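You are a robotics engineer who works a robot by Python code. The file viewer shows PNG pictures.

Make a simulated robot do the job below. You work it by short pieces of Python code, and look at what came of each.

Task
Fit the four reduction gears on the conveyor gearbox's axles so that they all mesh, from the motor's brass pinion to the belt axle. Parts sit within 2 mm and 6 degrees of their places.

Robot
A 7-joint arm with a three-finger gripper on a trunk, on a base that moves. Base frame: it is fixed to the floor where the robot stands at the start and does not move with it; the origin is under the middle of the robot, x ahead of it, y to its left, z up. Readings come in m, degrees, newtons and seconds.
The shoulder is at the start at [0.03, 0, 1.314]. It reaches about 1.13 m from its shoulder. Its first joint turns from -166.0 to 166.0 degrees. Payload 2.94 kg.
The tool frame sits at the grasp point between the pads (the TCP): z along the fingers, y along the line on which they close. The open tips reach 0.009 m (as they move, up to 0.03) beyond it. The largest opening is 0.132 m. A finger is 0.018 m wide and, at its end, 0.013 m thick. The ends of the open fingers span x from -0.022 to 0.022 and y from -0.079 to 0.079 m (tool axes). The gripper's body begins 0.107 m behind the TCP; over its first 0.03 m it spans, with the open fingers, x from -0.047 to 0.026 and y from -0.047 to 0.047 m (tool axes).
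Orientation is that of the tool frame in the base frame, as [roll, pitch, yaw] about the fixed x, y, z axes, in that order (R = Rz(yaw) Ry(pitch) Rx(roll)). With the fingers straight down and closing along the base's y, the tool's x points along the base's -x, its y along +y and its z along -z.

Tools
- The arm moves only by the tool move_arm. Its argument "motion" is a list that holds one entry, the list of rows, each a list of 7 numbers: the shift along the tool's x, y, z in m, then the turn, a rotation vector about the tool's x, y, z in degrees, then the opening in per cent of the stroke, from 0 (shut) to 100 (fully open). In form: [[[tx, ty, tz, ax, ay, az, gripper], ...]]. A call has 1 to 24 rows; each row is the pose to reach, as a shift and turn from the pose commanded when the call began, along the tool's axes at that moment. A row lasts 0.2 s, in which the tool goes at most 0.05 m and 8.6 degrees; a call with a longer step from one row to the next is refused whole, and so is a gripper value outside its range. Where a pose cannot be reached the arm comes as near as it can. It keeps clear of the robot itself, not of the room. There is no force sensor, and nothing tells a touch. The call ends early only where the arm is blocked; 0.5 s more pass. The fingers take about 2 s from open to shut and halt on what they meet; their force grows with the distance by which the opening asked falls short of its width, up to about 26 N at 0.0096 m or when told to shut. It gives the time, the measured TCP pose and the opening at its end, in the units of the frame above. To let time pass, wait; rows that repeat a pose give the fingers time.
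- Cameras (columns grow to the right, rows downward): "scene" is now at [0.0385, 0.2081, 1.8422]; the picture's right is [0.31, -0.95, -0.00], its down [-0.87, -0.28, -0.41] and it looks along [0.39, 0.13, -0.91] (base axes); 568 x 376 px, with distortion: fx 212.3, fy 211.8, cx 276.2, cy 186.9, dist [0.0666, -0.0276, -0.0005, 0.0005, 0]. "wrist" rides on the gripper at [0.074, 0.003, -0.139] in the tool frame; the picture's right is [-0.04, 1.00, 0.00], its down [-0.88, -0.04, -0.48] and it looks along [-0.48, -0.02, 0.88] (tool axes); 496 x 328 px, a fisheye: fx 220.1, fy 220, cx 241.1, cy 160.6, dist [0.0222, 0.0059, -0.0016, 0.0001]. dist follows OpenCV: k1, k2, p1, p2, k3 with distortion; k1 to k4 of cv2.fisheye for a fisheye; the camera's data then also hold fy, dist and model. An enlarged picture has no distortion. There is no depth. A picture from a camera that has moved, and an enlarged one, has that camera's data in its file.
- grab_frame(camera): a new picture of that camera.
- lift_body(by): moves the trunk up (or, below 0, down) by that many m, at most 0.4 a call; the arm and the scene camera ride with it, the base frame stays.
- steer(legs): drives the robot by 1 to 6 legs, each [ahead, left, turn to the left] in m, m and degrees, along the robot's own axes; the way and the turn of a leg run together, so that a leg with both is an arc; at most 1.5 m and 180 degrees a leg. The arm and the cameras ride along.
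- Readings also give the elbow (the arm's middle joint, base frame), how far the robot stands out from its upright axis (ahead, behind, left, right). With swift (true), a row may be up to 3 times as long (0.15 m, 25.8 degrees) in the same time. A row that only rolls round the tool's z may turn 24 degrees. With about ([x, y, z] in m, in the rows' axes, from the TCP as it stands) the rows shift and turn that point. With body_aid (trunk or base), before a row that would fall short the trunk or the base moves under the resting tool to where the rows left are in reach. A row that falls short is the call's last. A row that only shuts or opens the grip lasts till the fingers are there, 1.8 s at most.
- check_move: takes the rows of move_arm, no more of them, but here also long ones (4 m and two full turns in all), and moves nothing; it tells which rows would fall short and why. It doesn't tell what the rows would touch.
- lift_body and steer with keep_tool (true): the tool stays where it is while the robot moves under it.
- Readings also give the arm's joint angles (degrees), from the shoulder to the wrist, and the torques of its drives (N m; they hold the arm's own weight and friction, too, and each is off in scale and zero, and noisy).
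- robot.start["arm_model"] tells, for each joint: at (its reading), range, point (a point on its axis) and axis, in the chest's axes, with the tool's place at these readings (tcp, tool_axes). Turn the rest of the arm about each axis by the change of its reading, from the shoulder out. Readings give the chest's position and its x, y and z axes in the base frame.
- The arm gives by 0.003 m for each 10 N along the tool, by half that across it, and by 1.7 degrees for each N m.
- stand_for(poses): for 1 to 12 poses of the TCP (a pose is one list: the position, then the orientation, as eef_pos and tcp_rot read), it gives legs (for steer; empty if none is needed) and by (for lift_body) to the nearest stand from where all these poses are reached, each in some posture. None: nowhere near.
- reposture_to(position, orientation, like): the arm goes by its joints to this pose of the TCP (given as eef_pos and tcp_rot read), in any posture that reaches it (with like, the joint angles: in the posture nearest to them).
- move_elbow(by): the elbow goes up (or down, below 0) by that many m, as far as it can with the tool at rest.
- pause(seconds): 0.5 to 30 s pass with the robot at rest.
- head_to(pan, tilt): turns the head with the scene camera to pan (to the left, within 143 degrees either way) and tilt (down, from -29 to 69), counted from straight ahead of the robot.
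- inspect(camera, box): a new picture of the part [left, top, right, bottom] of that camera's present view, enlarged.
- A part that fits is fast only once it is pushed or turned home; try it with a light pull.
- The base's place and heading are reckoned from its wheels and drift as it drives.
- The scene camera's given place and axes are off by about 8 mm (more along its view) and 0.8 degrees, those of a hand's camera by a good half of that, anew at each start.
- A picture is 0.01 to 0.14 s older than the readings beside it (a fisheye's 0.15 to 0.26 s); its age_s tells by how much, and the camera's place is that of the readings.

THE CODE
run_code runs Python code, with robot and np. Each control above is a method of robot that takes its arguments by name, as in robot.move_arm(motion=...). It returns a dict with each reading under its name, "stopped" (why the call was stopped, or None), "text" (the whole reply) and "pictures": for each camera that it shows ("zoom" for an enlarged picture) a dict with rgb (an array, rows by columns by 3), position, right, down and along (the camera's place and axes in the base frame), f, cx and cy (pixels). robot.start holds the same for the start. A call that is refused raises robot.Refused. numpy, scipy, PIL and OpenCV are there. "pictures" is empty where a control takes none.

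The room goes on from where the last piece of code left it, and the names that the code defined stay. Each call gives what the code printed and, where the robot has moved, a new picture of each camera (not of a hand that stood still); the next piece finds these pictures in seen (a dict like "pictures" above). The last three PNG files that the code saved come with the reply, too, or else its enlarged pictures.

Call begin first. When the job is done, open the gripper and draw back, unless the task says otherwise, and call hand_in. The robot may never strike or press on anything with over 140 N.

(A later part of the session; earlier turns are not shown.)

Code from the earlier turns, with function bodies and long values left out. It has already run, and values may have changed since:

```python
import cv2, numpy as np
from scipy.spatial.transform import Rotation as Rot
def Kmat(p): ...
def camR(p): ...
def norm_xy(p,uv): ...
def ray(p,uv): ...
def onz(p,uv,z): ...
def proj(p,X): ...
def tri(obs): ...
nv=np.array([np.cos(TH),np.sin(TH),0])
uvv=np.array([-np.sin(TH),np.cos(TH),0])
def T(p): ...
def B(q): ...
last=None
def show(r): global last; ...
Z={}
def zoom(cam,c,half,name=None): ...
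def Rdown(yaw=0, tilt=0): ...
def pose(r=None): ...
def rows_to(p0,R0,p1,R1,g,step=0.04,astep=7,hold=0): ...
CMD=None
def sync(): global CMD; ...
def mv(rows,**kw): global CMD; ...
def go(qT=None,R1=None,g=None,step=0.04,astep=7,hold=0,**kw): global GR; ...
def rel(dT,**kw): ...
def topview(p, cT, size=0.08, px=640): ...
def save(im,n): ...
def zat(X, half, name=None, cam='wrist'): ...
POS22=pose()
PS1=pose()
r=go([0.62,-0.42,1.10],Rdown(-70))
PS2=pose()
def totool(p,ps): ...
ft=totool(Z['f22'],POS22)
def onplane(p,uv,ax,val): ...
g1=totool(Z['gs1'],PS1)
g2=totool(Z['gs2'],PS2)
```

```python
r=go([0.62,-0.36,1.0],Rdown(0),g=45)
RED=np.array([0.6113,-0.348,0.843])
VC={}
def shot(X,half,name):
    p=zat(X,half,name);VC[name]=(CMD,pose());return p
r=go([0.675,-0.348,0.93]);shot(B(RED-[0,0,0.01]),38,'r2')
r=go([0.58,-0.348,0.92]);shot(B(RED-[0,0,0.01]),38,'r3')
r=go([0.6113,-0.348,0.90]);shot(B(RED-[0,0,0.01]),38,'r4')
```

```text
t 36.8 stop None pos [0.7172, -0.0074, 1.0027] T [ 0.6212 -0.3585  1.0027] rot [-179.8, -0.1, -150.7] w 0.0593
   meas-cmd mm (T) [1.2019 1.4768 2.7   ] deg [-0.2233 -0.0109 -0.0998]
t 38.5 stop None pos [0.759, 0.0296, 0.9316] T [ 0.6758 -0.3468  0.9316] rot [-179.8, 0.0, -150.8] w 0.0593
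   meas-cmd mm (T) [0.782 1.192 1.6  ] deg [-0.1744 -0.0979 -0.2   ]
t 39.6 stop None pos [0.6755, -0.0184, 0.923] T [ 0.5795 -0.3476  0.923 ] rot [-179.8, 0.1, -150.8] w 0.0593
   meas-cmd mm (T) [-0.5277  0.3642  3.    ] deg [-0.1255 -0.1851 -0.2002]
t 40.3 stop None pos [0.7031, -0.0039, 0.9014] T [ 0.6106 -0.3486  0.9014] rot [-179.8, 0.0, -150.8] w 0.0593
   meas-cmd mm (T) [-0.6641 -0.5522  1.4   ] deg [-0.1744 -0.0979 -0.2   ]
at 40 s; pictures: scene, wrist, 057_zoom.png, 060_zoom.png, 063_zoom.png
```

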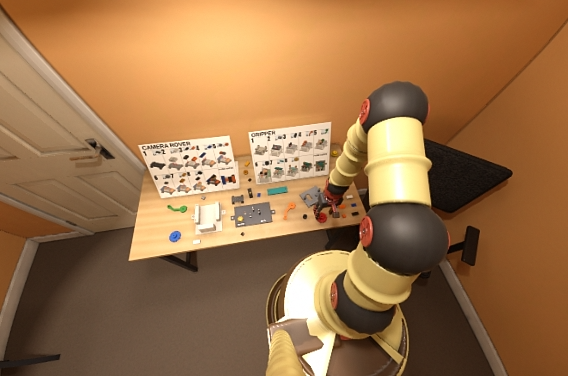

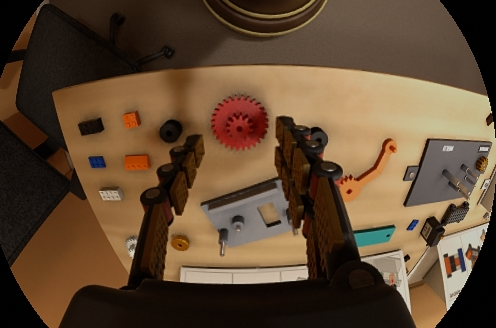

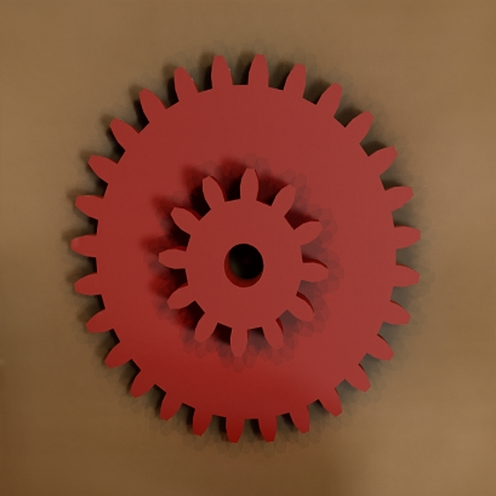

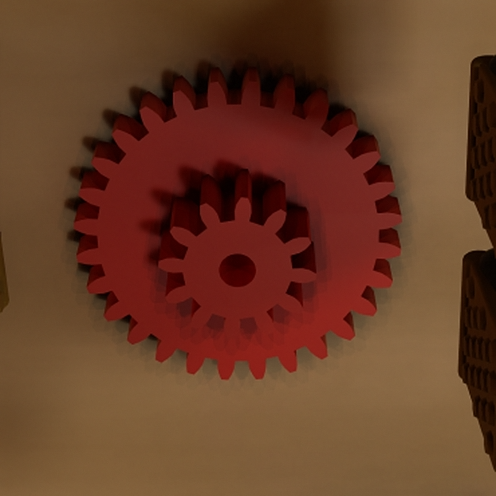

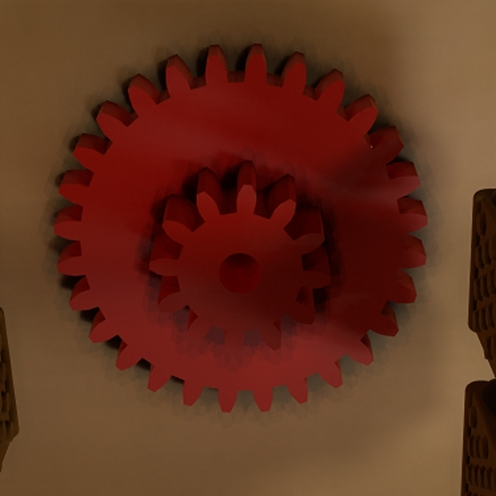

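```python
from scipy.optimize import least_squares
from scipy.ndimage import map_coordinates, gaussian_filter
RT=np.stack([nv,uvv,[0,0,1.]])  # world->T
def camT(p):
    # camera in T frame, mm
    R=RT@camR(p); U,_,Vt=np.linalg.svd(R); R=U@Vt
    return dict(o=RT@np.array(p['position'])*1000,R=R,f=p['f'],cx=p['cx'],cy=p['cy'],rgb=p['rgb'])
def pj(c,X):
    q=(np.asarray(X,float).reshape(-1,3)-c['o'])@c['R']
    return np.c_[q[:,0]/q[:,2]*c['f']+c['cx'],q[:,1]/q[:,2]*c['f']+c['cy']]
def bp(c,uv,z):
    uv=np.array(uv,float).reshape(-1,2)
    d=np.c_[(uv[:,0]-c['cx'])/c['f'],(uv[:,1]-c['cy'])/c['f'],np.ones(len(uv))]@c['R'].T
    r=c['o']+d*((z-c['o'][2])/d[:,2])[:,None]
    return r[0] if len(r)==1 else r
def top(c,X,size=80,px=640):
    k=(np.arange(px)-(px-1)/2)*size/px
    cc,rr=np.meshgrid(k,k)
    Q=np.array(X,float)[None]+np.c_[-rr.ravel(),-cc.ravel(),0*cc.ravel()]
    uv=pj(c,Q).reshape(px,px,2).astype(np.float32)
    return cv2.remap(c['rgb'],uv[...,0],uv[...,1],cv2.INTER_CUBIC)
c=camT(Z['r2']); X=bp(c,(243,261),832); print(X)
im=top(c,X,70,1120); save(np.clip(im*1.5,0,255).astype(np.uint8),'a')
```

```text
[ 610.9743 -348.936   832.    ]
at 40 s; pictures: a.png
```

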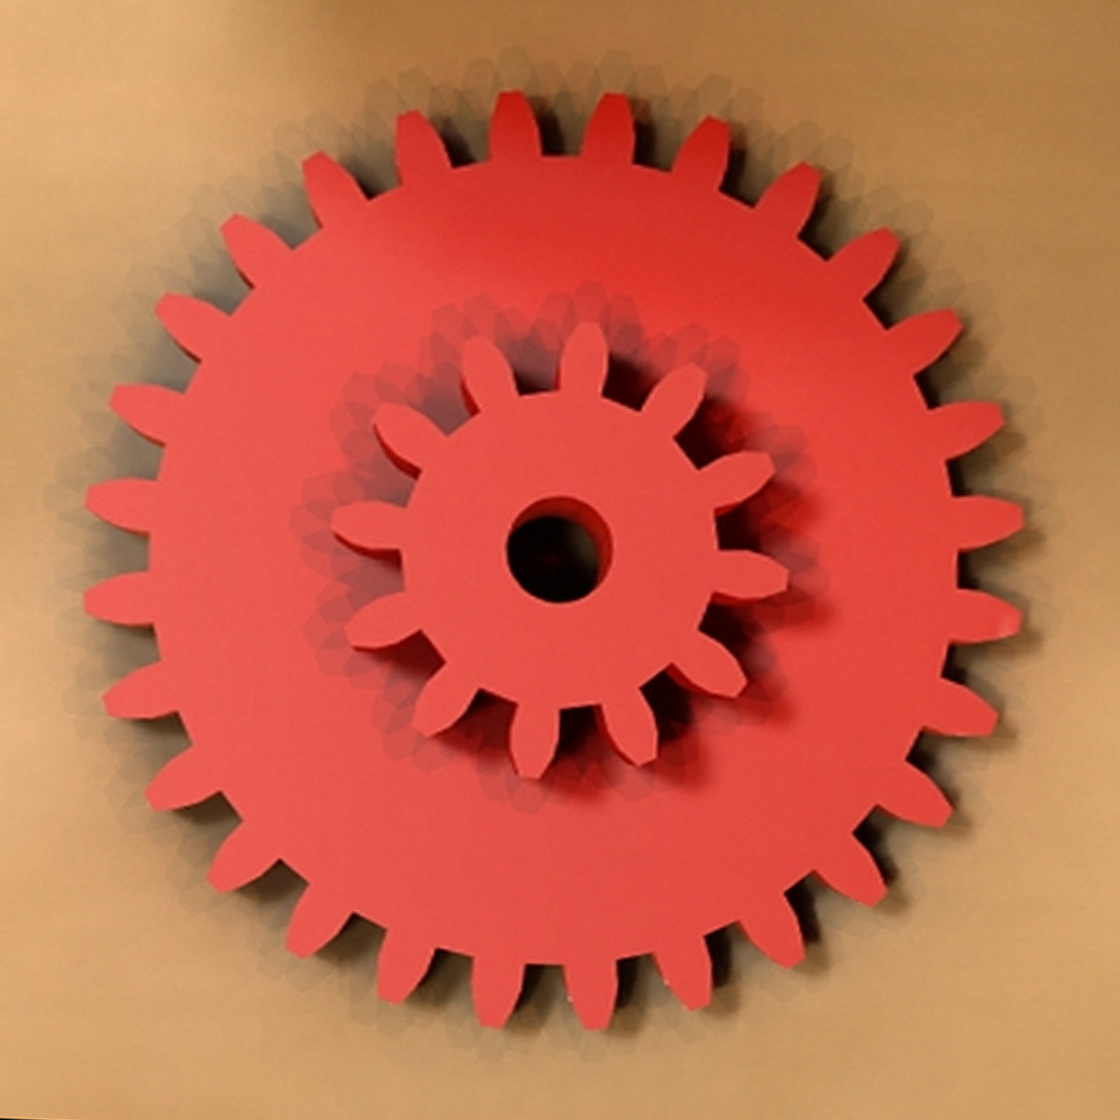

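```python
def inv(a): return np.tan(a)-a
def outline(N):
    rp=float(N); rb=rp*np.cos(np.radians(20)); rr=rp-2.5; rt=rp+1.6
    ha=lambda r:1.4/rp+inv(np.radians(20))-(inv(np.arccos(rb/r)) if r>rb else 0)
    hr=min(ha(rr)*rr,1.5)/rr
    prof=[(rr,hr),(rp,ha(rp)),(rt,ha(rt))]
    pts=[];nrm=[]
    for k in range(N):
        a0=2*np.pi*k/N
        V=[(r*np.cos(a0-h),r*np.sin(a0-h)) for r,h in prof]+[(r*np.cos(a0+h),r*np.sin(a0+h)) for r,h in prof[::-1]]+[(rr*np.cos(a0+2*np.pi/N-hr),rr*np.sin(a0+2*np.pi/N-hr))]
        V=np.array(V)
        for i,ts in enumerate([(0.45,0.8),(0.3,0.7),(0.35,0.65),(0.3,0.7),(0.2,0.55),(0.35,0.65)]):
            e=V[i+1]-V[i];n=np.array([e[1],-e[0]])/np.linalg.norm(e)
            for t in ts: pts.append(V[i]+t*e);nrm.append(n)
    return np.array(pts),np.array(nrm)
def circ(r,n=24):
    a=np.arange(n)*2*np.pi/n;u=np.c_[np.cos(a),np.sin(a)];return u*r,u
def rz2(a): a=np.radians(a);return np.array([[np.cos(a),-np.sin(a)],[np.sin(a),np.cos(a)]])
GEARS={'red':(28,12),'white':(24,14),'yel':(20,12),'blue':(26,0),'motor':(0,12)}
HUB=11.0
_OL={}
def gmodel(name,x):
    # x: n,u,z (centre of wheel's top face), tilt n, tilt u (deg rotvec), wheel phase, pinion phase, h
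    N,M=GEARS[name];parts=[]
    for q in (N,M):
        if q and q not in _OL:_OL[q]=outline(q)
    if N: p,n=_OL[N];R=rz2(x[5]);parts.append((p@R.T,n@R.T,0.,0))
    if M: p,n=_OL[M];R=rz2(x[6]);parts.append((p@R.T,n@R.T,x[7],1))
    else: p,n=circ(HUB,60);parts.append((p,n,x[7],1))
    if name not in('motor','blue'): p,n=circ(3.2);parts.append((p,n,x[7],2))
    R=Rot.from_rotvec([x[3],x[4],0],degrees=True).as_matrix()
    Pp=np.vstack([np.c_[p,np.full(len(p),z)] for p,n,z,k in parts])@R.T+x[:3]
    Nn=np.vstack([np.c_[n,np.zeros(len(p))] for p,n,z,k in parts])@R.T
    return Pp,Nn,np.concatenate([np.full(len(p),k) for p,n,z,k in parts])
def edges(c,uv,nn,w,sig=0.8):
    key='g%.1f'%sig
    if key not in c: c[key]=gaussian_filter(np.sqrt(c['rgb'].astype(float)+4),(sig,sig,0))
    im=c[key]; ts=np.arange(-w-1,w+1.01,0.25)
    S=uv[:,None,:]+ts[None,:,None]*nn[:,None,:]
    V=np.stack([map_coordinates(im[...,k],[S[...,1],S[...,0]],order=1,mode='nearest') for k in range(3)],-1)
    G=np.linalg.norm(V[:,8:]-V[:,:-8],axis=-1)/2; tt=ts[4:-4]
    Gw=G*np.exp(-0.5*(tt/(w*0.8))**2)
    i=Gw.argmax(1);ar=np.arange(len(i))
    for _ in range(4):
        i=np.clip(i,1,len(tt)-2); i=i+(G[ar,i+1]>G[ar,i])*1-((G[ar,i-1]>G[ar,i])&(G[ar,i+1]<=G[ar,i]))*1
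    ok=(i>0)&(i<len(tt)-1); i=np.clip(i,1,len(tt)-2)
    a,b,d=G[ar,i-1],G[ar,i],G[ar,i+1]
    off=tt[i]+0.25*np.clip(0.5*(a-d)/np.minimum(a-2*b+d,-1e-9),-1,1)
    H,W=im.shape[:2]
    ok&=(uv[:,0]>3)&(uv[:,0]<W-4)&(uv[:,1]>3)&(uv[:,1]<H-4)
    return off,b*ok
def gvis(c,name,x,Pp,kind,mask=None):
    N,M=GEARS[name];v=np.ones(len(Pp),bool)
    d=c['o']-Pp;d=d/d[:,2:3]
    for t in np.linspace(0,1,5):
        v&=~((kind==0)&(np.linalg.norm((Pp+d*x[7]*t-x[:3])[:,:2],axis=1)<(M+1.6 if M else HUB)+0.3))
    if mask is not None:
        uv=np.round(pj(c,Pp)).astype(int);H,W=mask.shape
        v&=~mask[np.clip(uv[:,1],0,H-1),np.clip(uv[:,0],0,W-1)]
    return v
def gfit(c,name,x0,free,ws=(6,4,3,2,1.5,1.5),mask=None,dph=None,verbose=True):
    x=np.array(x0,float);free=list(free)
    def full(y):
        z=x.copy();z[free]=y
        if dph is not None: z[6]=z[5]+dph
        return z
    x=full(x[free])
    for w in ws:
        Pp,Nn,kind=gmodel(name,x);uv=pj(c,Pp)
        tg=pj(c,Pp+0.1*np.cross([0,0,1],Nn))-uv;nn=np.c_[tg[:,1],-tg[:,0]];nn/=np.linalg.norm(nn,axis=1,keepdims=True)
        off,st=edges(c,uv,nn,w);wt=np.clip(st/0.35,0,1)*(st>0.06)*gvis(c,name,x,Pp,kind,mask)
        tar=uv+off[:,None]*nn
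        f=lambda y:(((pj(c,gmodel(name,full(y))[0])-tar)*nn).sum(1))*wt
        so=least_squares(f,x[free],loss='cauchy',f_scale=max(0.35,w/5));x=full(so.x)
    res=f(so.x);g=wt>0.3
    if verbose: print(name,x.round(2),'n',g.sum(),'med',np.median(np.abs(res[g]/wt[g])).round(2))
    c['dbg']=(pj(c,gmodel(name,x)[0]),wt)
    return x
def overlay(c,uv=None,wt=None,s=2,gain=1.4):
    if uv is None: uv,wt=c['dbg']
    im=cv2.resize(np.clip(c['rgb']*gain,0,255).astype(np.uint8),None,fx=s,fy=s,interpolation=cv2.INTER_CUBIC)
    for k,p in enumerate(uv):
        col=(0,255,0) if wt is None or wt[k]>0.3 else (0,160,255)
        cv2.circle(im,(int(round(((p[0]+.5)*s-.5)*8)),int(round(((p[1]+.5)*s-.5)*8))),9,col,-1,cv2.LINE_AA,3)
    return im
def ginit(c,name,bore,ztop,h=12.3,mask=None):
    X=bp(c,bore,ztop);x=np.r_[X[:2],ztop-h,0,0,0,0,h];N,M=GEARS[name]
    for idx,q,kd in((5,N,0),(6,M,1)):
        if not q: continue
        best=[]
        for a in np.arange(0,360/q,360/q/24):
            y=x.copy();y[idx]=a;Pp,Nn,kind=gmodel(name,y);m=(kind==kd)&gvis(c,name,y,Pp,kind,mask);uv=pj(c,Pp[m])
            tg=pj(c,Pp[m]+0.1*np.cross([0,0,1],Nn[m]))-uv;nn=np.c_[tg[:,1],-tg[:,0]];nn/=np.linalg.norm(nn,axis=1,keepdims=True)
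            best.append((np.minimum(edges(c,uv,nn,3)[1],0.8).sum(),a))
        x[idx]=max(best)[1]
    return x
ims=[];XR={}
for k,b in [('r2',(244,264)),('r3',(237,270)),('r4',(240,273))]:
    c=camT(Z[k]);x=ginit(c,'red',b,843);x=gfit(c,'red',x,[0,1,2,5,6,7]);x=gfit(c,'red',x,range(8),ws=(2,1.5,1.5));XR[k]=x;ims.append(overlay(c))
    print('   cmd-meas',T(VC[k][0][0]-VC[k][1][0])*1000)
save(np.hstack(ims[1:]),'a')
```

```text
red [ 611.04 -348.56  830.32    0.      0.      5.24   22.41   14.21] n 501 med 0.3
red [ 611.03 -348.56  830.42    0.07    0.3     5.23   22.37   13.59] n 501 med 0.28
   cmd-meas [-0.782 -1.192 -1.6  ]
red [ 610.99 -349.65  828.62    0.      0.      5.05   22.13   13.29] n 480 med 0.31
red [ 610.76 -349.63  829.16    0.14    0.61    5.05   22.16   12.93] n 485 med 0.25
   cmd-meas [ 0.5277 -0.3642 -3.    ]
red [ 610.61 -348.68  831.73    0.      0.      5.17   22.33   12.98] n 476 med 0.29
red [ 610.62 -348.67  831.7     0.06   -0.04    5.19   22.33   13.  ] n 479 med 0.29
   cmd-meas [ 0.6641  0.5522 -1.4   ]
at 40 s; pictures: a.png
```

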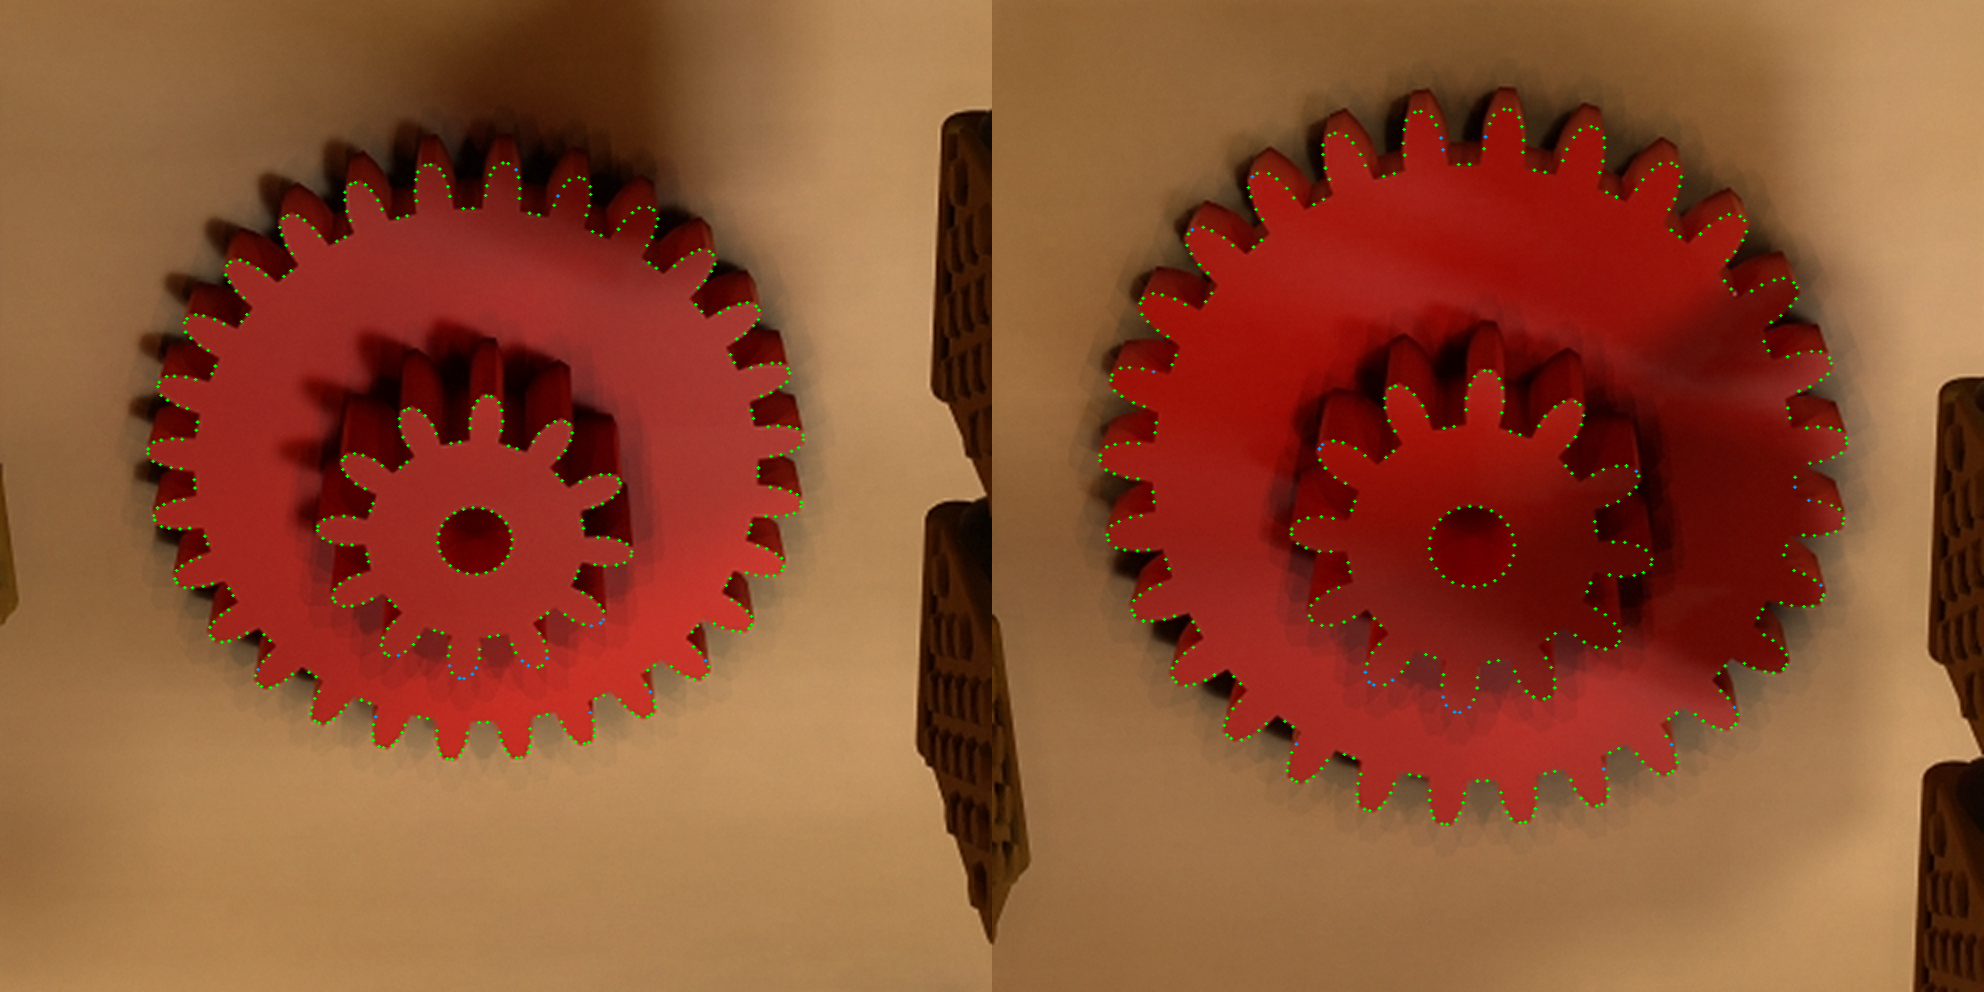

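```python
import io,contextlib
def quiet(f,*a,**k):
    with contextlib.redirect_stdout(io.StringIO()): r=f(*a,**k)
    if isinstance(r,dict) and r.get('stopped'): print('STOPPED',r['text'])
    return r
def camcmd(name):
    # camera placed by the commanded pose instead of the noisy reading
    p=Z[name];cm,ms=VC[name];q=dict(p)
    D=cm[1]*ms[1].inv()
    q['position']=cm[0]+D.apply(p['position']-ms[0])
    for k in('right','down','along'): q[k]=D.apply(p[k])
    return camT(q)
xr=np.array([610.8,-349,830.5,0,0,82.3,82.3,13.])
CAL=[]
for i,yw in enumerate([-7.7,-52.7,-97.7,-7.7,37.3,82.3,-7.7]):
    r=quiet(go,[0.6108,-0.349,0.89],Rdown(yw),g=36,astep=8)
    nm='rc%d'%i;shot(B(xr[:3]/1000),42,nm)
    c=camT(Z[nm]);x=gfit(c,'red',xr,[0,1,2,5],ws=(20,14,10,6,4,3,2,1.5),dph=0)
    c2=camcmd(nm);x2=gfit(c2,'red',xr,[0,1,2,5],ws=(20,14,10,6,4,3,2,1.5),dph=0)
    CAL.append((yw,x,x2));print(yw,r['joint angles'],T(pose()[0]-CMD[0])*1000)
save(overlay(c),'a')
```

```text
red [ 611.47 -348.54  829.27    0.      0.     82.38   82.38   13.  ] n 472 med 0.38
red [ 612.1  -348.19  827.36    0.      0.     82.16   82.16   13.  ] n 476 med 0.38
-7.7 [16.2, 22.5, 47.6, 104.9, -2.0, 4.9, -6.5] [-0.5077 -0.162   1.9   ]
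red [ 610.55 -347.21  829.95    0.      0.     82.41   82.41   13.  ] n 474 med 0.33
red [ 610.98 -349.43  828.91    0.      0.     82.09   82.09   13.  ] n 271 med 0.49
-52.7 [16.3, 22.6, 47.3, 105.2, 0.3, 4.7, 36.2] [-1.0035 -0.227   2.1   ]
red [ 611.61 -346.4   829.72    0.      0.     80.87   80.87   13.  ] n 483 med 0.35
red [ 610.44 -348.77  828.47    0.      0.     80.96   80.96   13.  ] n 230 med 0.53
-97.7 [16.1, 22.1, 48.2, 104.4, -1.5, 5.0, 83.6] [-1.0305  0.1325 -0.2   ]
red [ 612.95 -348.14  830.26    0.      0.     84.53   84.53   13.  ] n 479 med 0.4
red [ 612.21 -348.59  828.18    0.      0.     84.23   84.23   13.  ] n 478 med 0.43
-7.7 [16.3, 23.0, 46.6, 105.6, 0.7, 4.5, -9.3] [0.6421 0.4527 2.1   ]
red [ 612.93 -348.97  831.06    0.      0.     84.39   84.39   13.  ] n 495 med 0.35
red [ 612.15 -349.5   828.94    0.      0.     84.25   84.25   13.  ] n 492 med 0.41
37.3 [16.2, 24.0, 45.1, 106.5, -1.2, 4.2, -52.1] [0.6532 0.676  2.2   ]
red [ 613.31 -348.55  829.01    0.      0.     82.6    82.6    13.  ] n 486 med 0.38
red [ 611.67 -350.41  831.7     0.      0.     79.38   79.38   13.  ] n 196 med 0.75
82.3 [16.2, 24.6, 42.5, 108.7, -1.9, 3.9, -96.5] [-0.3653  0.9056  0.6   ]
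red [ 613.12 -350.19  830.27    0.      0.     82.14   82.14   13.  ] n 476 med 0.34
red [ 614.1  -348.86  821.22    0.      0.     82.34   82.34   13.  ] n 251 med 0.44
-7.7 [16.2, 24.7, 42.7, 108.7, -0.3, 3.3, -7.9] [-1.7177 -1.0872  2.    ]
at 54 s; pictures: scene, wrist, a.png
```

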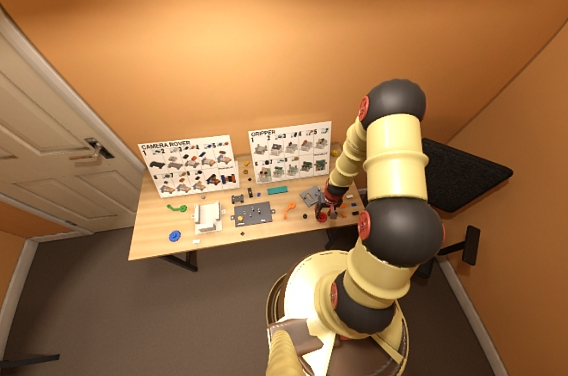

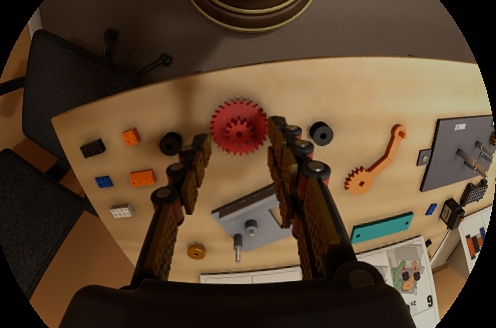

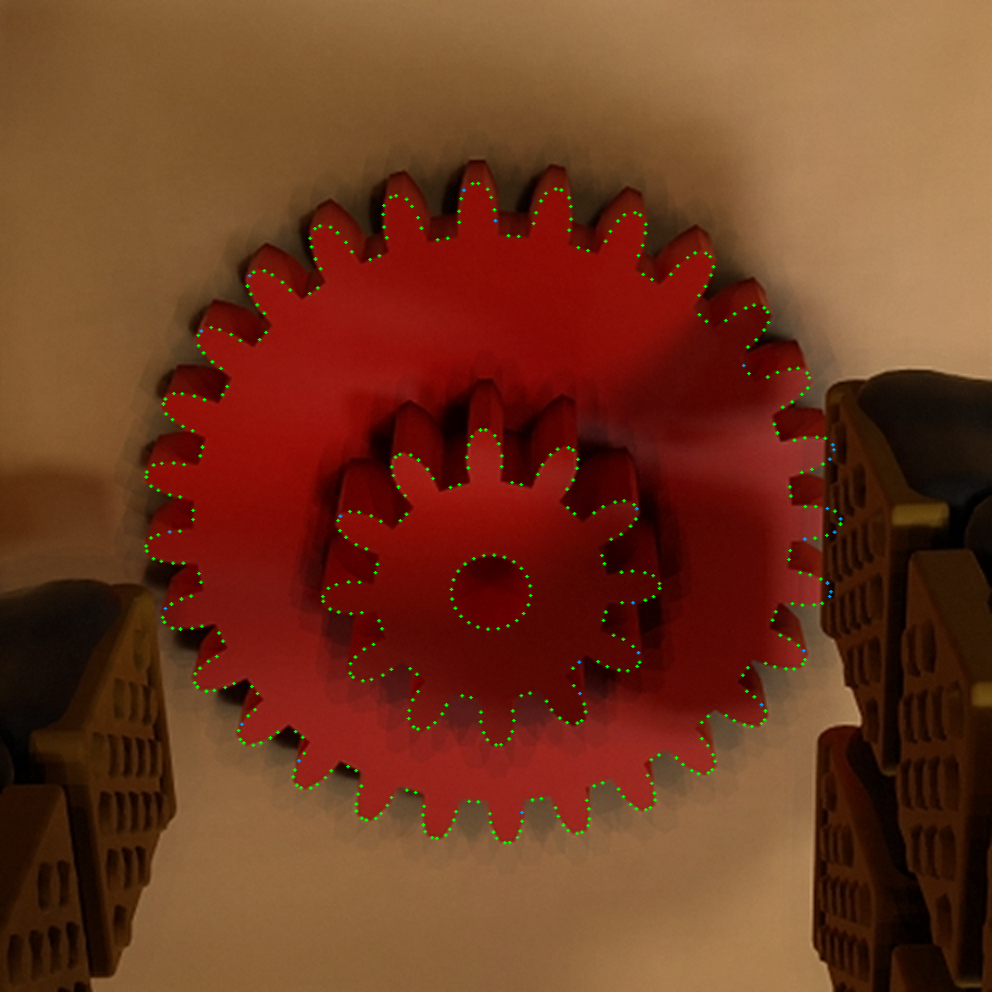

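```python
r=go([0.6108,-0.349,0.95])
r=robot.lift_body(by=-0.15,keep_tool=True);print(r['text']);show(r)
sync()
def settle(t=0.6):
    global last
    last=robot.pause(seconds=t);return last
def shot(X,half,name):
    settle();p=zat(X,half,name);VC[name]=(CMD,pose());return p
CAL=[]
for i,yw in enumerate([-7.7,-52.7,-97.7,-7.7,37.3,82.3,-7.7]):
    r=quiet(go,[0.6108,-0.349,0.89],Rdown(yw),g=36,astep=8)
    nm='rc%d'%i;shot(B(xr[:3]/1000),42,nm)
    c=camT(Z[nm]);x=gfit(c,'red',xr,[0,1,2,5],ws=(20,14,10,6,4,3,2,1.5),dph=0)
    c2=camcmd(nm);x2=x.copy();x2[:3]+=T(CMD[0]-pose()[0])*1000;x2=gfit(c2,'red',x2,[0,1,2,5],ws=(10,6,4,3,2,1.5),dph=0)
    CAL.append((yw,x,x2));print(yw,last['joint angles'],T(pose()[0]-CMD[0])*1000)
save(overlay(c),'a')
```

```text
t 54.8 stop None pos [0.7022, -0.0039, 0.9508] T [ 0.6099 -0.3481  0.9508] rot [-179.8, 0.4, -158.2] w 0.0471
   meas-cmd mm (T) [-0.9482  0.8897  0.8   ] deg [-0.0375 -0.4456  0.0993]
time: 60.4
eef_pos: [0.7025, -0.0033, 0.9526]
tcp_rot: [-179.8, 0.3, -158.3]
gripper_width: 0.0471
joint angles: [16.2, -0.9, 36.5, 117.1, 0.0, 26.7, -8.3]
joint torques: [-3.31, -18.14, -17.34, -8.2, 0.51, -0.51, 0.22]
elbow: [0.4789, -0.0584, 1.571]
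out of reach, approached as far as the arm can: row 1
trunk travel left (down, up): [-0.254, 0.286]
robot x, y, heading: [0.2947, -0.11, 29.5]
stands out: [0.466, 0.286, 0.274, 0.27]
chest position: [0.2985, -0.1093, 1.19]
chest axes: [[0.8694, 0.4941, -0.0032], [-0.4941, 0.8694, -0.0002], [0.0027, 0.0017, 1.0]]
head pan, tilt: [-10.0, 60.0]
t 60.4 stop None pos [0.7025, -0.0033, 0.9526] T [ 0.6104 -0.3477  0.9526] rot [-179.8, 0.3, -158.3] w 0.0471
red [ 612.17 -348.42  829.53    0.      0.     82.32   82.32   13.  ] n 476 med 0.34
red [ 613.36 -348.88  829.43    0.      0.     82.32   82.32   13.  ] n 476 med 0.34
-7.7 [16.2, 5.4, 41.0, 114.3, -0.2, 19.1, -8.2] [-1.1936  0.454   0.1   ]
red [ 612.56 -347.25  829.92    0.      0.     82.4    82.4    13.  ] n 481 med 0.33
red [ 613.72 -346.07  829.92    0.      0.     82.22   82.22   13.  ] n 480 med 0.33
-52.7 [16.4, 5.5, 41.1, 114.0, 0.2, 19.2, 36.0] [-1.233  -1.2455  0.    ]
red [ 611.07 -347.69  830.61    0.      0.     82.24   82.24   13.  ] n 480 med 0.31
red [ 612.45 -348.01  830.61    0.      0.     82.34   82.34   13.  ] n 480 med 0.31
-97.7 [16.4, 5.4, 41.2, 114.1, 0.1, 19.2, 81.5] [-1.3789  0.3289  0.    ]
red [ 611.76 -348.94  829.58    0.      0.     82.27   82.27   13.  ] n 469 med 0.4
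red [ 612.08 -348.94  829.7     0.      0.     82.22   82.22   13.  ] n 472 med 0.31
-7.7 [16.6, 5.4, 41.4, 113.6, 0.6, 19.7, -9.2] [-0.1973 -0.2222  0.    ]
red [ 613.41 -349.37  829.83    0.      0.     82.19   82.19   13.  ] n 488 med 0.35
red [ 614.52 -348.27  829.      0.      0.     82.19   82.19   13.  ] n 486 med 0.37
37.3 [16.5, 4.9, 41.8, 113.7, 0.6, 19.1, -54.1] [-1.1839 -1.1584  0.8   ]
red [ 611.81 -348.02  828.02    0.      0.     82.43   82.43   13.  ] n 201 med 0.58
red [ 611.26 -347.08  827.15    0.      0.     82.67   82.67   13.  ] n 203 med 0.62
82.3 [16.4, 5.0, 41.9, 113.4, 0.2, 19.7, -98.7] [ 0.7452 -0.1793 -0.6   ]
red [ 611.35 -348.58  830.09    0.      0.     82.41   82.41   13.  ] n 477 med 0.38
red [ 610.45 -348.55  831.02    0.      0.     82.46   82.46   13.  ] n 478 med 0.32
-7.7 [16.5, 5.1, 41.9, 113.4, 0.9, 19.7, -9.4] [ 1.0065 -0.3265 -0.8   ]
at 77 s; pictures: scene, wrist, a.png
```

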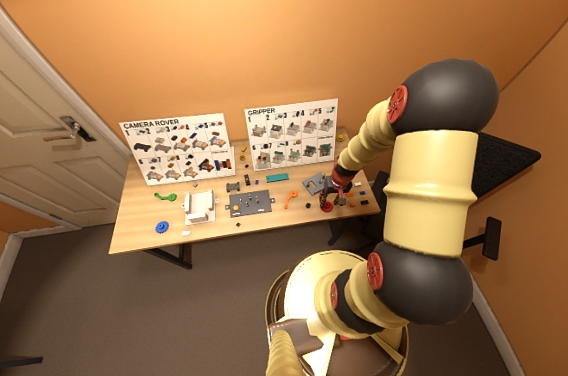

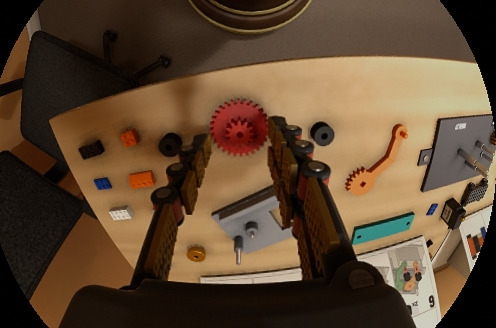

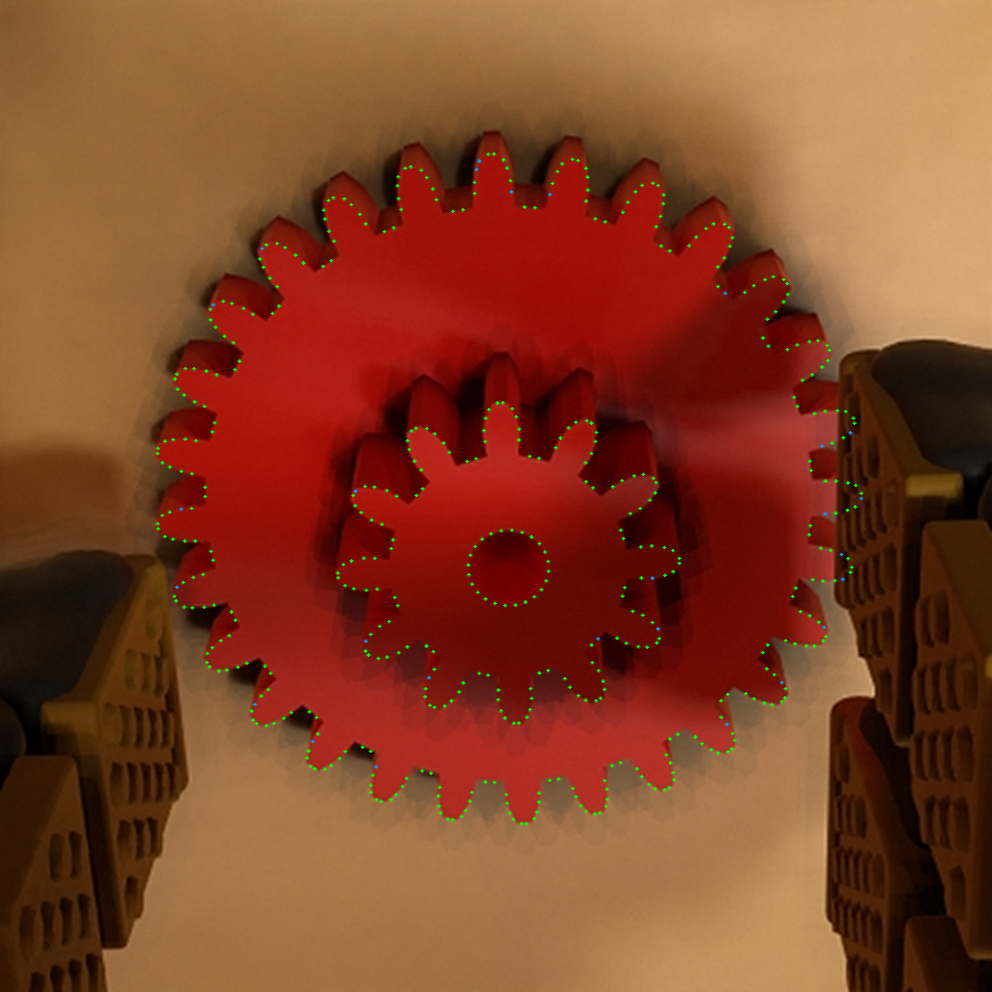

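```python
L=[totool(Z['rc%d'%i],VC['rc%d'%i][1]) for i in range(7)]
print(np.array([l['position'] for l in L])*1000)
CO=np.mean([l['position'] for l in L],0)*1000
U,_,Vt=np.linalg.svd(np.mean([camR(l) for l in L],0));CR=U@Vt;print(CO,CR)
# H frame: hand frame with z up: axes (fwd=-x_tool, left=+y_tool, up=-z_tool), origin TCP
HF=np.diag([-1.,1,-1])
def camH(p): return dict(o=HF@CO,R=HF@CR,f=p['f'],cx=p['cx'],cy=p['cy'],rgb=p['rgb'])
def gscore(c,name,x,mask=None,sig=1.2):
    key='G%.1f'%sig
    if key not in c:
        im=np.sqrt(c['rgb'].astype(float)+4)
        c[key]=(gaussian_filter(im,(sig,sig,0),order=(0,1,0)),gaussian_filter(im,(sig,sig,0),order=(1,0,0)))
    gx,gy=c[key]
    Pp,Nn,kind=gmodel(name,x);m=gvis(c,name,x,Pp,kind,mask);Pp=Pp[m];Nn=Nn[m];uv=pj(c,Pp)
    tg=pj(c,Pp+0.1*np.cross([0,0,1],Nn))-uv;nn=np.c_[tg[:,1],-tg[:,0]];nn/=np.linalg.norm(nn,axis=1,keepdims=True)
    return uv,nn,gx,gy
def gsearch(c,name,x,R=24,dz=(0,),da=(0,),mask=None,both=True):
    best=(-1,None);sh=np.array([(i,j) for i in range(-R,R+1,2) for j in range(-R,R+1,2)])
    for z in dz:
      for a in da:
        y=np.array(x,float);d=(y[:3]-c['o']);y[:3]+=d/d[2]*z;y[5]+=a;y[6]+=a
        uv,nn,gx,gy=gscore(c,name,y,mask);H,W=gx.shape[:2]
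        I=np.round(uv[None]+sh[:,None]).astype(int);a_=np.clip(I[...,0],0,W-1);b_=np.clip(I[...,1],0,H-1)
        Gx=gx[b_,a_];Gy=gy[b_,a_]
        g=np.linalg.norm(Gx*nn[None,:,0:1]+Gy*nn[None,:,1:2],axis=-1);t=np.linalg.norm(-Gx*nn[None,:,1:2]+Gy*nn[None,:,0:1],axis=-1)
        s_=((g-t)/(np.hypot(g,t)+0.15)).mean(1);k=s_.argmax()
        if s_[k]>best[0]:
            y[:3]=bp(c,pj(c,y[:3])[0]+sh[k],y[2]);best=(s_[k],y)
    return best[1]
def yawT(R): 
    f=R.apply([-1,0,0]);return np.degrees(np.arctan2(f@uvv,f@nv))
def T2H(x,ps=None):
    p,R=ps or pose();y=np.array(x,float)
    y[:3]=HF@R.inv().apply(RT.T@y[:3]-p*1000);y[5]-=yawT(R);y[6]-=yawT(R);return y
def H2T(x,ps=None):
    p,R=ps or pose();y=np.array(x,float)
    y[:3]=RT@(R.apply(HF@y[:3])+p*1000);y[5]+=yawT(R);y[6]+=yawT(R);return y
def handzoom(XH,half,name=None):
    f=robot.grab_frame(camera='wrist')['pictures']['wrist']
    g=dict(f,position=HF@CO,right=(HF@CR)[:,0],down=(HF@CR)[:,1],along=(HF@CR)[:,2])
    return zoom('wrist',proj(g,XH),half,name)
def look_gear(name,xH,half=46,free=(0,1,2,5),mask=None,dz=(-2,0,2),da=(0,),wait=True,tag=None,verbose=True):
    if wait: settle()
    c=camH(handzoom(xH[:3],half,tag))
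    m=mask(c) if mask else None
    x=gsearch(c,name,xH,dz=dz,da=da,mask=m)
    x=gfit(c,name,x,free,ws=(4,3,2,1.5,1.5),dph=0,mask=m,verbose=verbose)
    return x,c
def relH(d,yaw=0,**kw):
    # shift in hand frame (mm), horizontal/vertical taken along the commanded tool axes
    p=CMD[0]+CMD[1].apply(HF@np.array(d,float))/1000
    return go(T(p),Rot.from_euler('z',yaw,degrees=True)*CMD[1],**kw)
xr=np.array([611.8,-348.6,829.8,0,0,82.3,82.3,13.])
x,c=look_gear('red',T2H(xr))
quiet(relH,[x[0],x[1]+0.95,0],g=28,hold=3)
quiet(relH,[0,0,x[2]+38],step=0.01)
x,c=look_gear('red',T2H(xr));print(T(pose()[0]),last['gripper_width'],last['joint torques'])
save(overlay(c),'a')
```

```text
[[  72.4304    5.1456 -139.9   ]
 [  74.11      7.5542 -139.887 ]
 [  73.9968    4.3452 -140.7   ]
 [  72.7063    3.8481 -140.0345]
 [  70.958     3.5243 -139.1241]
 [  72.9858    2.2536 -140.1963]
 [  74.5551    5.0258 -140.8162]]
[  73.106     4.5281 -140.094 ] [[-0.0431 -0.8785 -0.4758]
 [ 0.9991 -0.0377 -0.0209]
 [ 0.0004 -0.4763  0.8793]]
red [  1.22   0.05 -59.86   0.     0.    90.08  90.08  13.  ] n 476 med 0.29
red [ -0.05  -1.01 -38.18   0.     0.    90.05  90.05  13.  ] n 416 med 0.29
[ 0.6129 -0.3484  0.8683] 0.0373 [-3.47, -22.18, -16.78, -6.52, 0.46, -0.37, 0.22]
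at 80 s; pictures: scene, wrist, a.png
```

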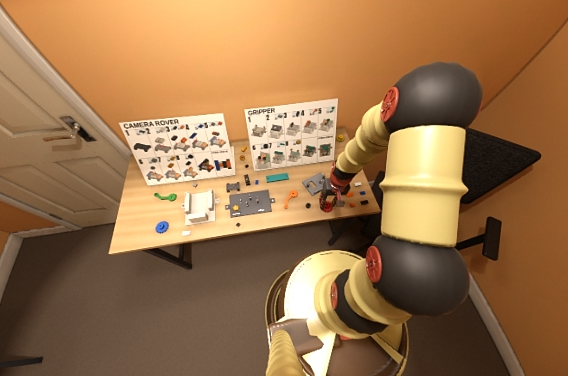

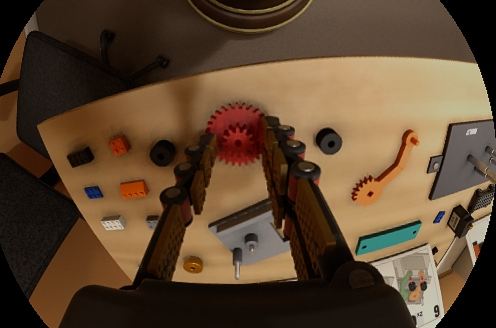

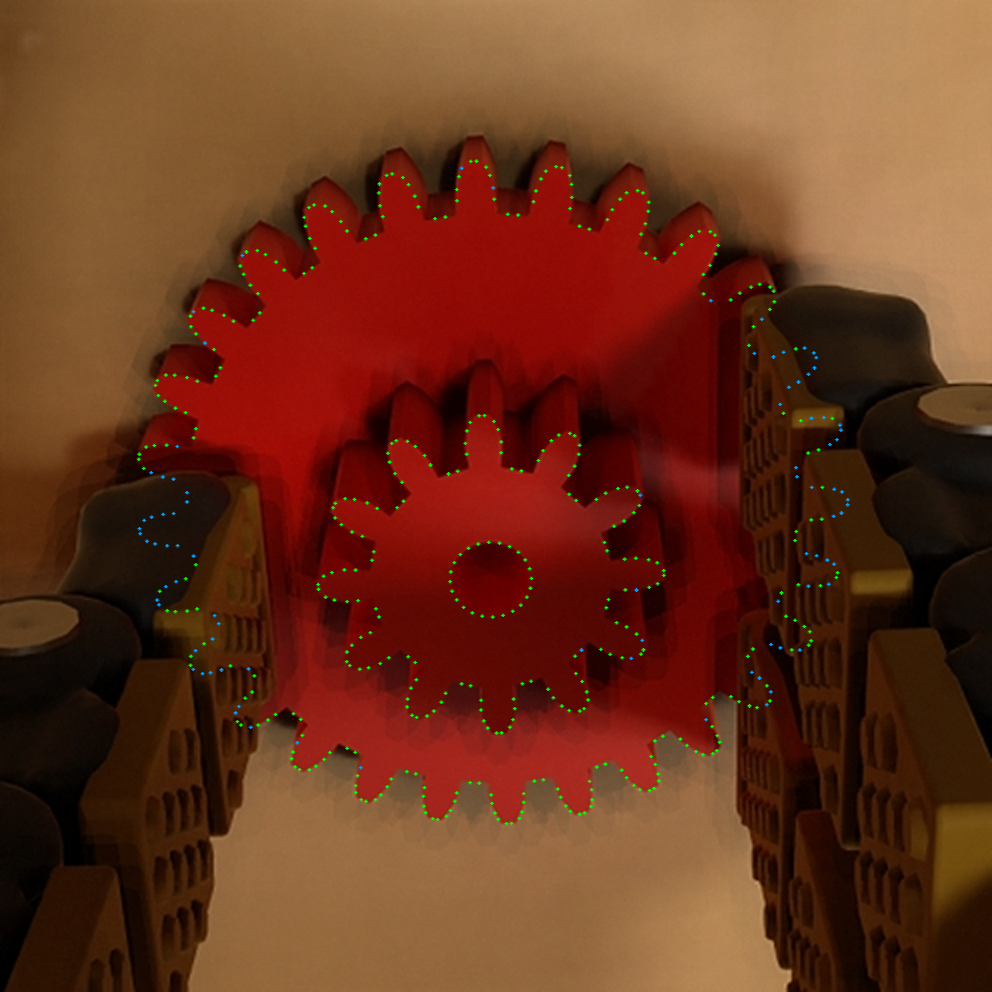

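```python
def fmask(w,ztip=-27):
    def f(c):
        m=np.zeros(c['rgb'].shape[:2],np.uint8)
        for sgn,xh in((-1,10.5),(1,23.5)):
            pts=[(a,0.3+sgn*b,z) for a in(-xh,xh) for b,z in((w/2-1.2,ztip),(w/2+15,ztip),(w/2+1,45),(w/2+30,45),(w/2+22,5))]
            cv2.fillConvexPoly(m,cv2.convexHull(np.round(pj(c,pts)).astype(np.int32)),1)
        return m>0
    return f
quiet(relH,[0,-1.4,-6],step=0.005)
x[1]+=1.4;x[2]+=6
for i in range(5):
    x,c=look_gear('red',x,mask=fmask(37),tag='d%d'%i)
    print('   cmdz',CMD[0][2].round(4),'camT',camT(Z['d%d'%i])['o'].round(2),last['joint torques'])
    if i<4:
        quiet(relH,[0,0,-1.5]);x[2]+=1.5
save(overlay(c),'a')
```

```text
red [  0.2    0.87 -32.45   0.     0.    90.06  90.06  13.  ] n 335 med 0.28
   cmdz 0.8621 camT [ 538.6  -337.46 1002.5 ] [-2.68, -22.65, -17.81, -6.76, 0.26, -0.5, 0.09]
red [  0.28   0.69 -31.06   0.     0.    90.09  90.09  13.  ] n 336 med 0.32
   cmdz 0.8606 camT [ 541.85 -336.19 1000.7 ] [-3.54, -21.69, -16.78, -5.97, 0.36, -0.35, 0.25]
red [  0.32   0.52 -29.47   0.     0.    90.08  90.08  13.  ] n 336 med 0.28
   cmdz 0.8591 camT [ 540.47 -335.99 1000.  ] [-3.18, -21.51, -16.59, -5.2, 0.41, -0.4, 0.33]
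red [  0.42   0.74 -27.91   0.     0.    90.05  90.05  13.  ] n 333 med 0.27
   cmdz 0.8576 camT [ 540.1  -336.24  998.6 ] [-3.07, -21.8, -16.8, -5.33, 0.52, -0.58, 0.28]
red [  0.43   0.65 -27.7    0.     0.    90.05  90.05  13.  ] n 330 med 0.29
   cmdz 0.8561 camT [ 540.16 -335.93  998.5 ] [-3.64, -20.63, -15.63, -6.09, 0.49, -0.43, 0.32]
at 86 s; pictures: scene, wrist, a.png
```

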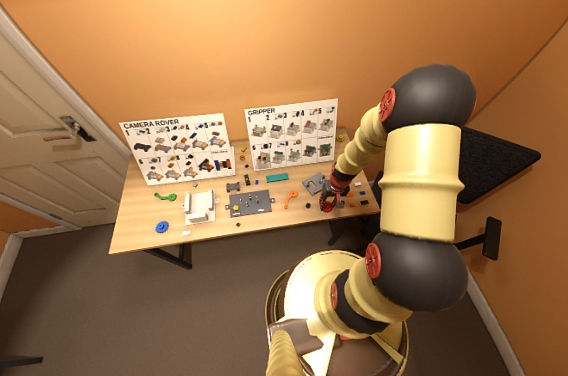

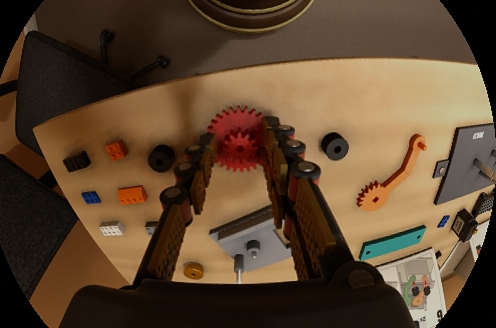

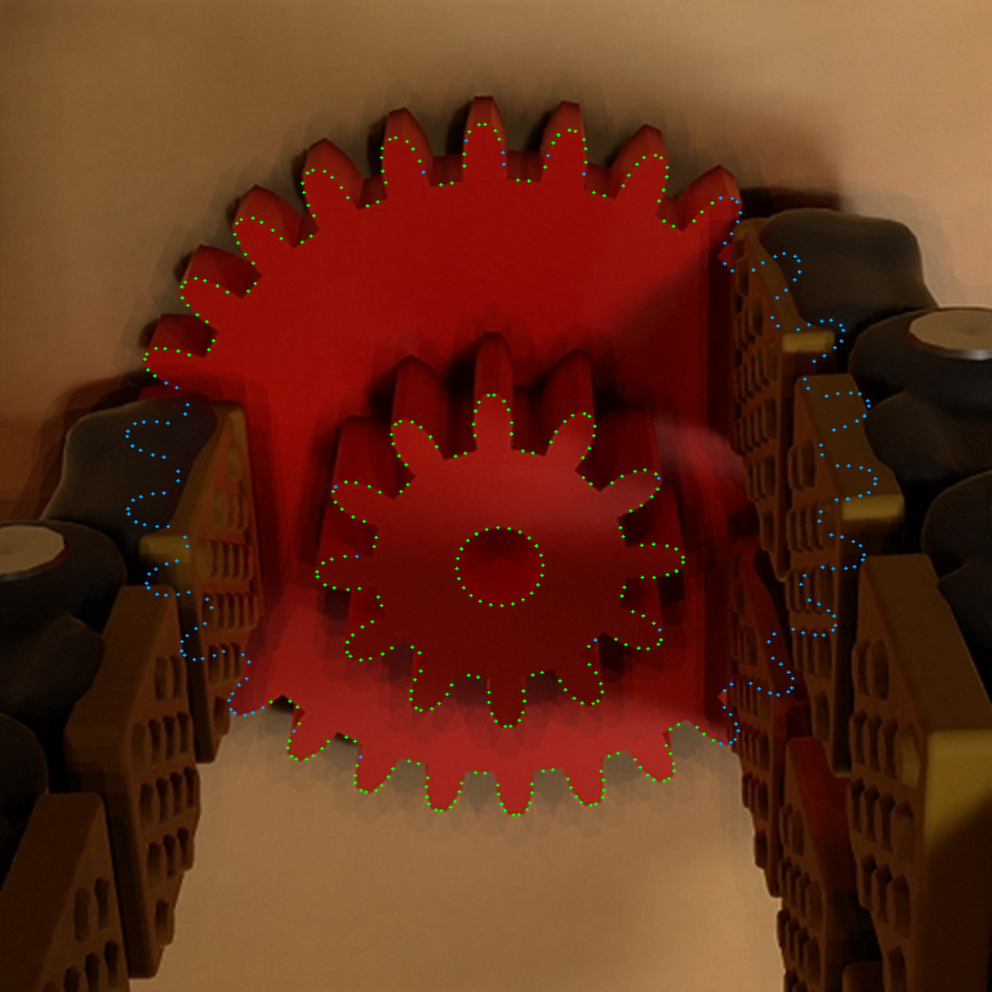

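```python
for uv in [(243,403),(263,620),(735,222),(733,540),(733,730)]: print(bp(c,np.array(uv)/2,-27.3))
quiet(relH,[0,0,2.7]);x[2]=-29
x,c=look_gear('red',x,mask=fmask(37))
r=mv([[0,0,0,0,0,0,23]]);r=mv([[0,0,0,0,0,0,10]]*4);GR=10
x,c=look_gear('red',x,mask=fmask(27),tag='g0');x=gfit(c,'red',x,range(6),ws=(2,1.5,1.5),dph=0,mask=fmask(27)(c))
print(last['gripper_width'])
save(overlay(c),'a')
```

```text
[ -8.3676 -18.8285 -27.3   ]
[ 10.4392 -19.0409 -27.3   ]
[-21.107   19.1467 -27.3   ]
[  4.9234  19.0866 -27.3   ]
[ 22.3545  19.1459 -27.3   ]
red [  0.55   0.4  -28.28   0.     0.    90.04  90.04  13.  ] n 329 med 0.28
t 87.3 stop None pos [0.7047, -0.0039, 0.8591] T [ 0.612  -0.3493  0.8591] rot [179.8, 0.0, -158.3] w 0.0299
   meas-cmd mm (T) [0.0786 0.2195 0.258 ] deg [ 0.1858  0.0739 -0.    ]
t 89.3 stop None pos [0.7045, -0.0037, 0.8587] T [ 0.612  -0.3491  0.8587] rot [179.8, 0.0, -158.3] w 0.0259
   meas-cmd mm (T) [ 0.0025  0.4919 -0.142 ] deg [ 0.1858  0.0739 -0.    ]
red [  0.25   0.67 -28.82   0.     0.    90.03  90.03  13.  ] n 287 med 0.37
red [  0.17   0.67 -28.75  -0.05   0.36  90.01  90.01  13.  ] n 283 med 0.27
0.0259
at 90 s; pictures: scene, wrist, a.png
```

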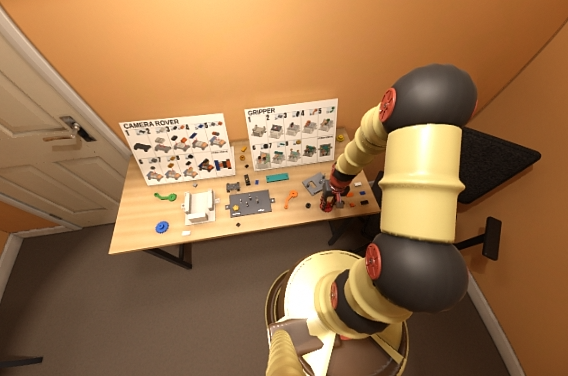

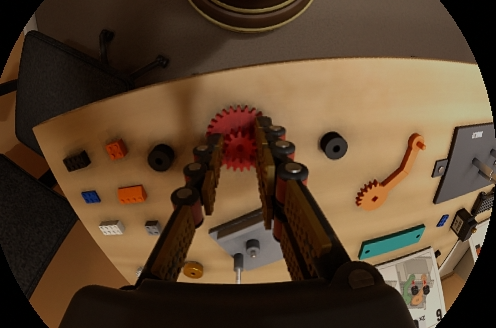

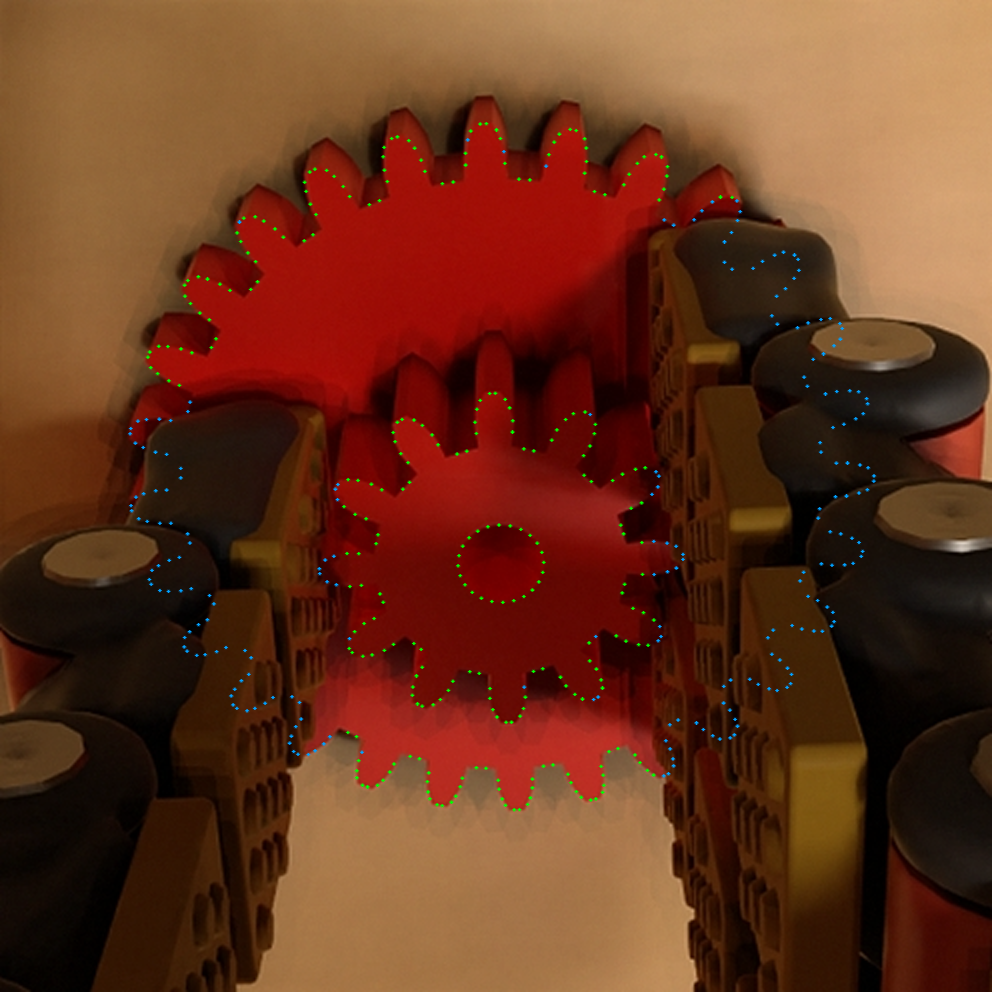

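```python
quiet(rel,[0,0,0.02],step=0.007)
x,c=look_gear('red',x,mask=fmask(27),free=range(6))
quiet(rel,[0,0,0.07],step=0.025)
r=go([0.70,0.04,0.96],Rdown(-85),step=0.03,astep=6);print(r['joint angles'])
x,c=look_gear('red',x,mask=fmask(27),free=range(6));xh=x
```

```text
red [  0.16   0.67 -28.74  -0.03   0.42  90.    90.    13.  ] n 286 med 0.26
t 95.9 stop None pos [0.5887, 0.3772, 0.961] T [0.6981 0.0396 0.961 ] rot [-180.0, -0.4, 124.5] w 0.0257
   meas-cmd mm (T) [-1.9475 -0.3732  1.    ] deg [0.3298 0.2263 0.1   ]
[-30.7, 14.9, 31.5, 95.1, 0.5, 38.0, 115.4]
red [  0.47   0.67 -28.54   0.14  -0.1   89.68  89.68  13.  ] n 288 med 0.27
at 97 s; pictures: scene, wrist, 161_zoom.png, 166_zoom.png
```

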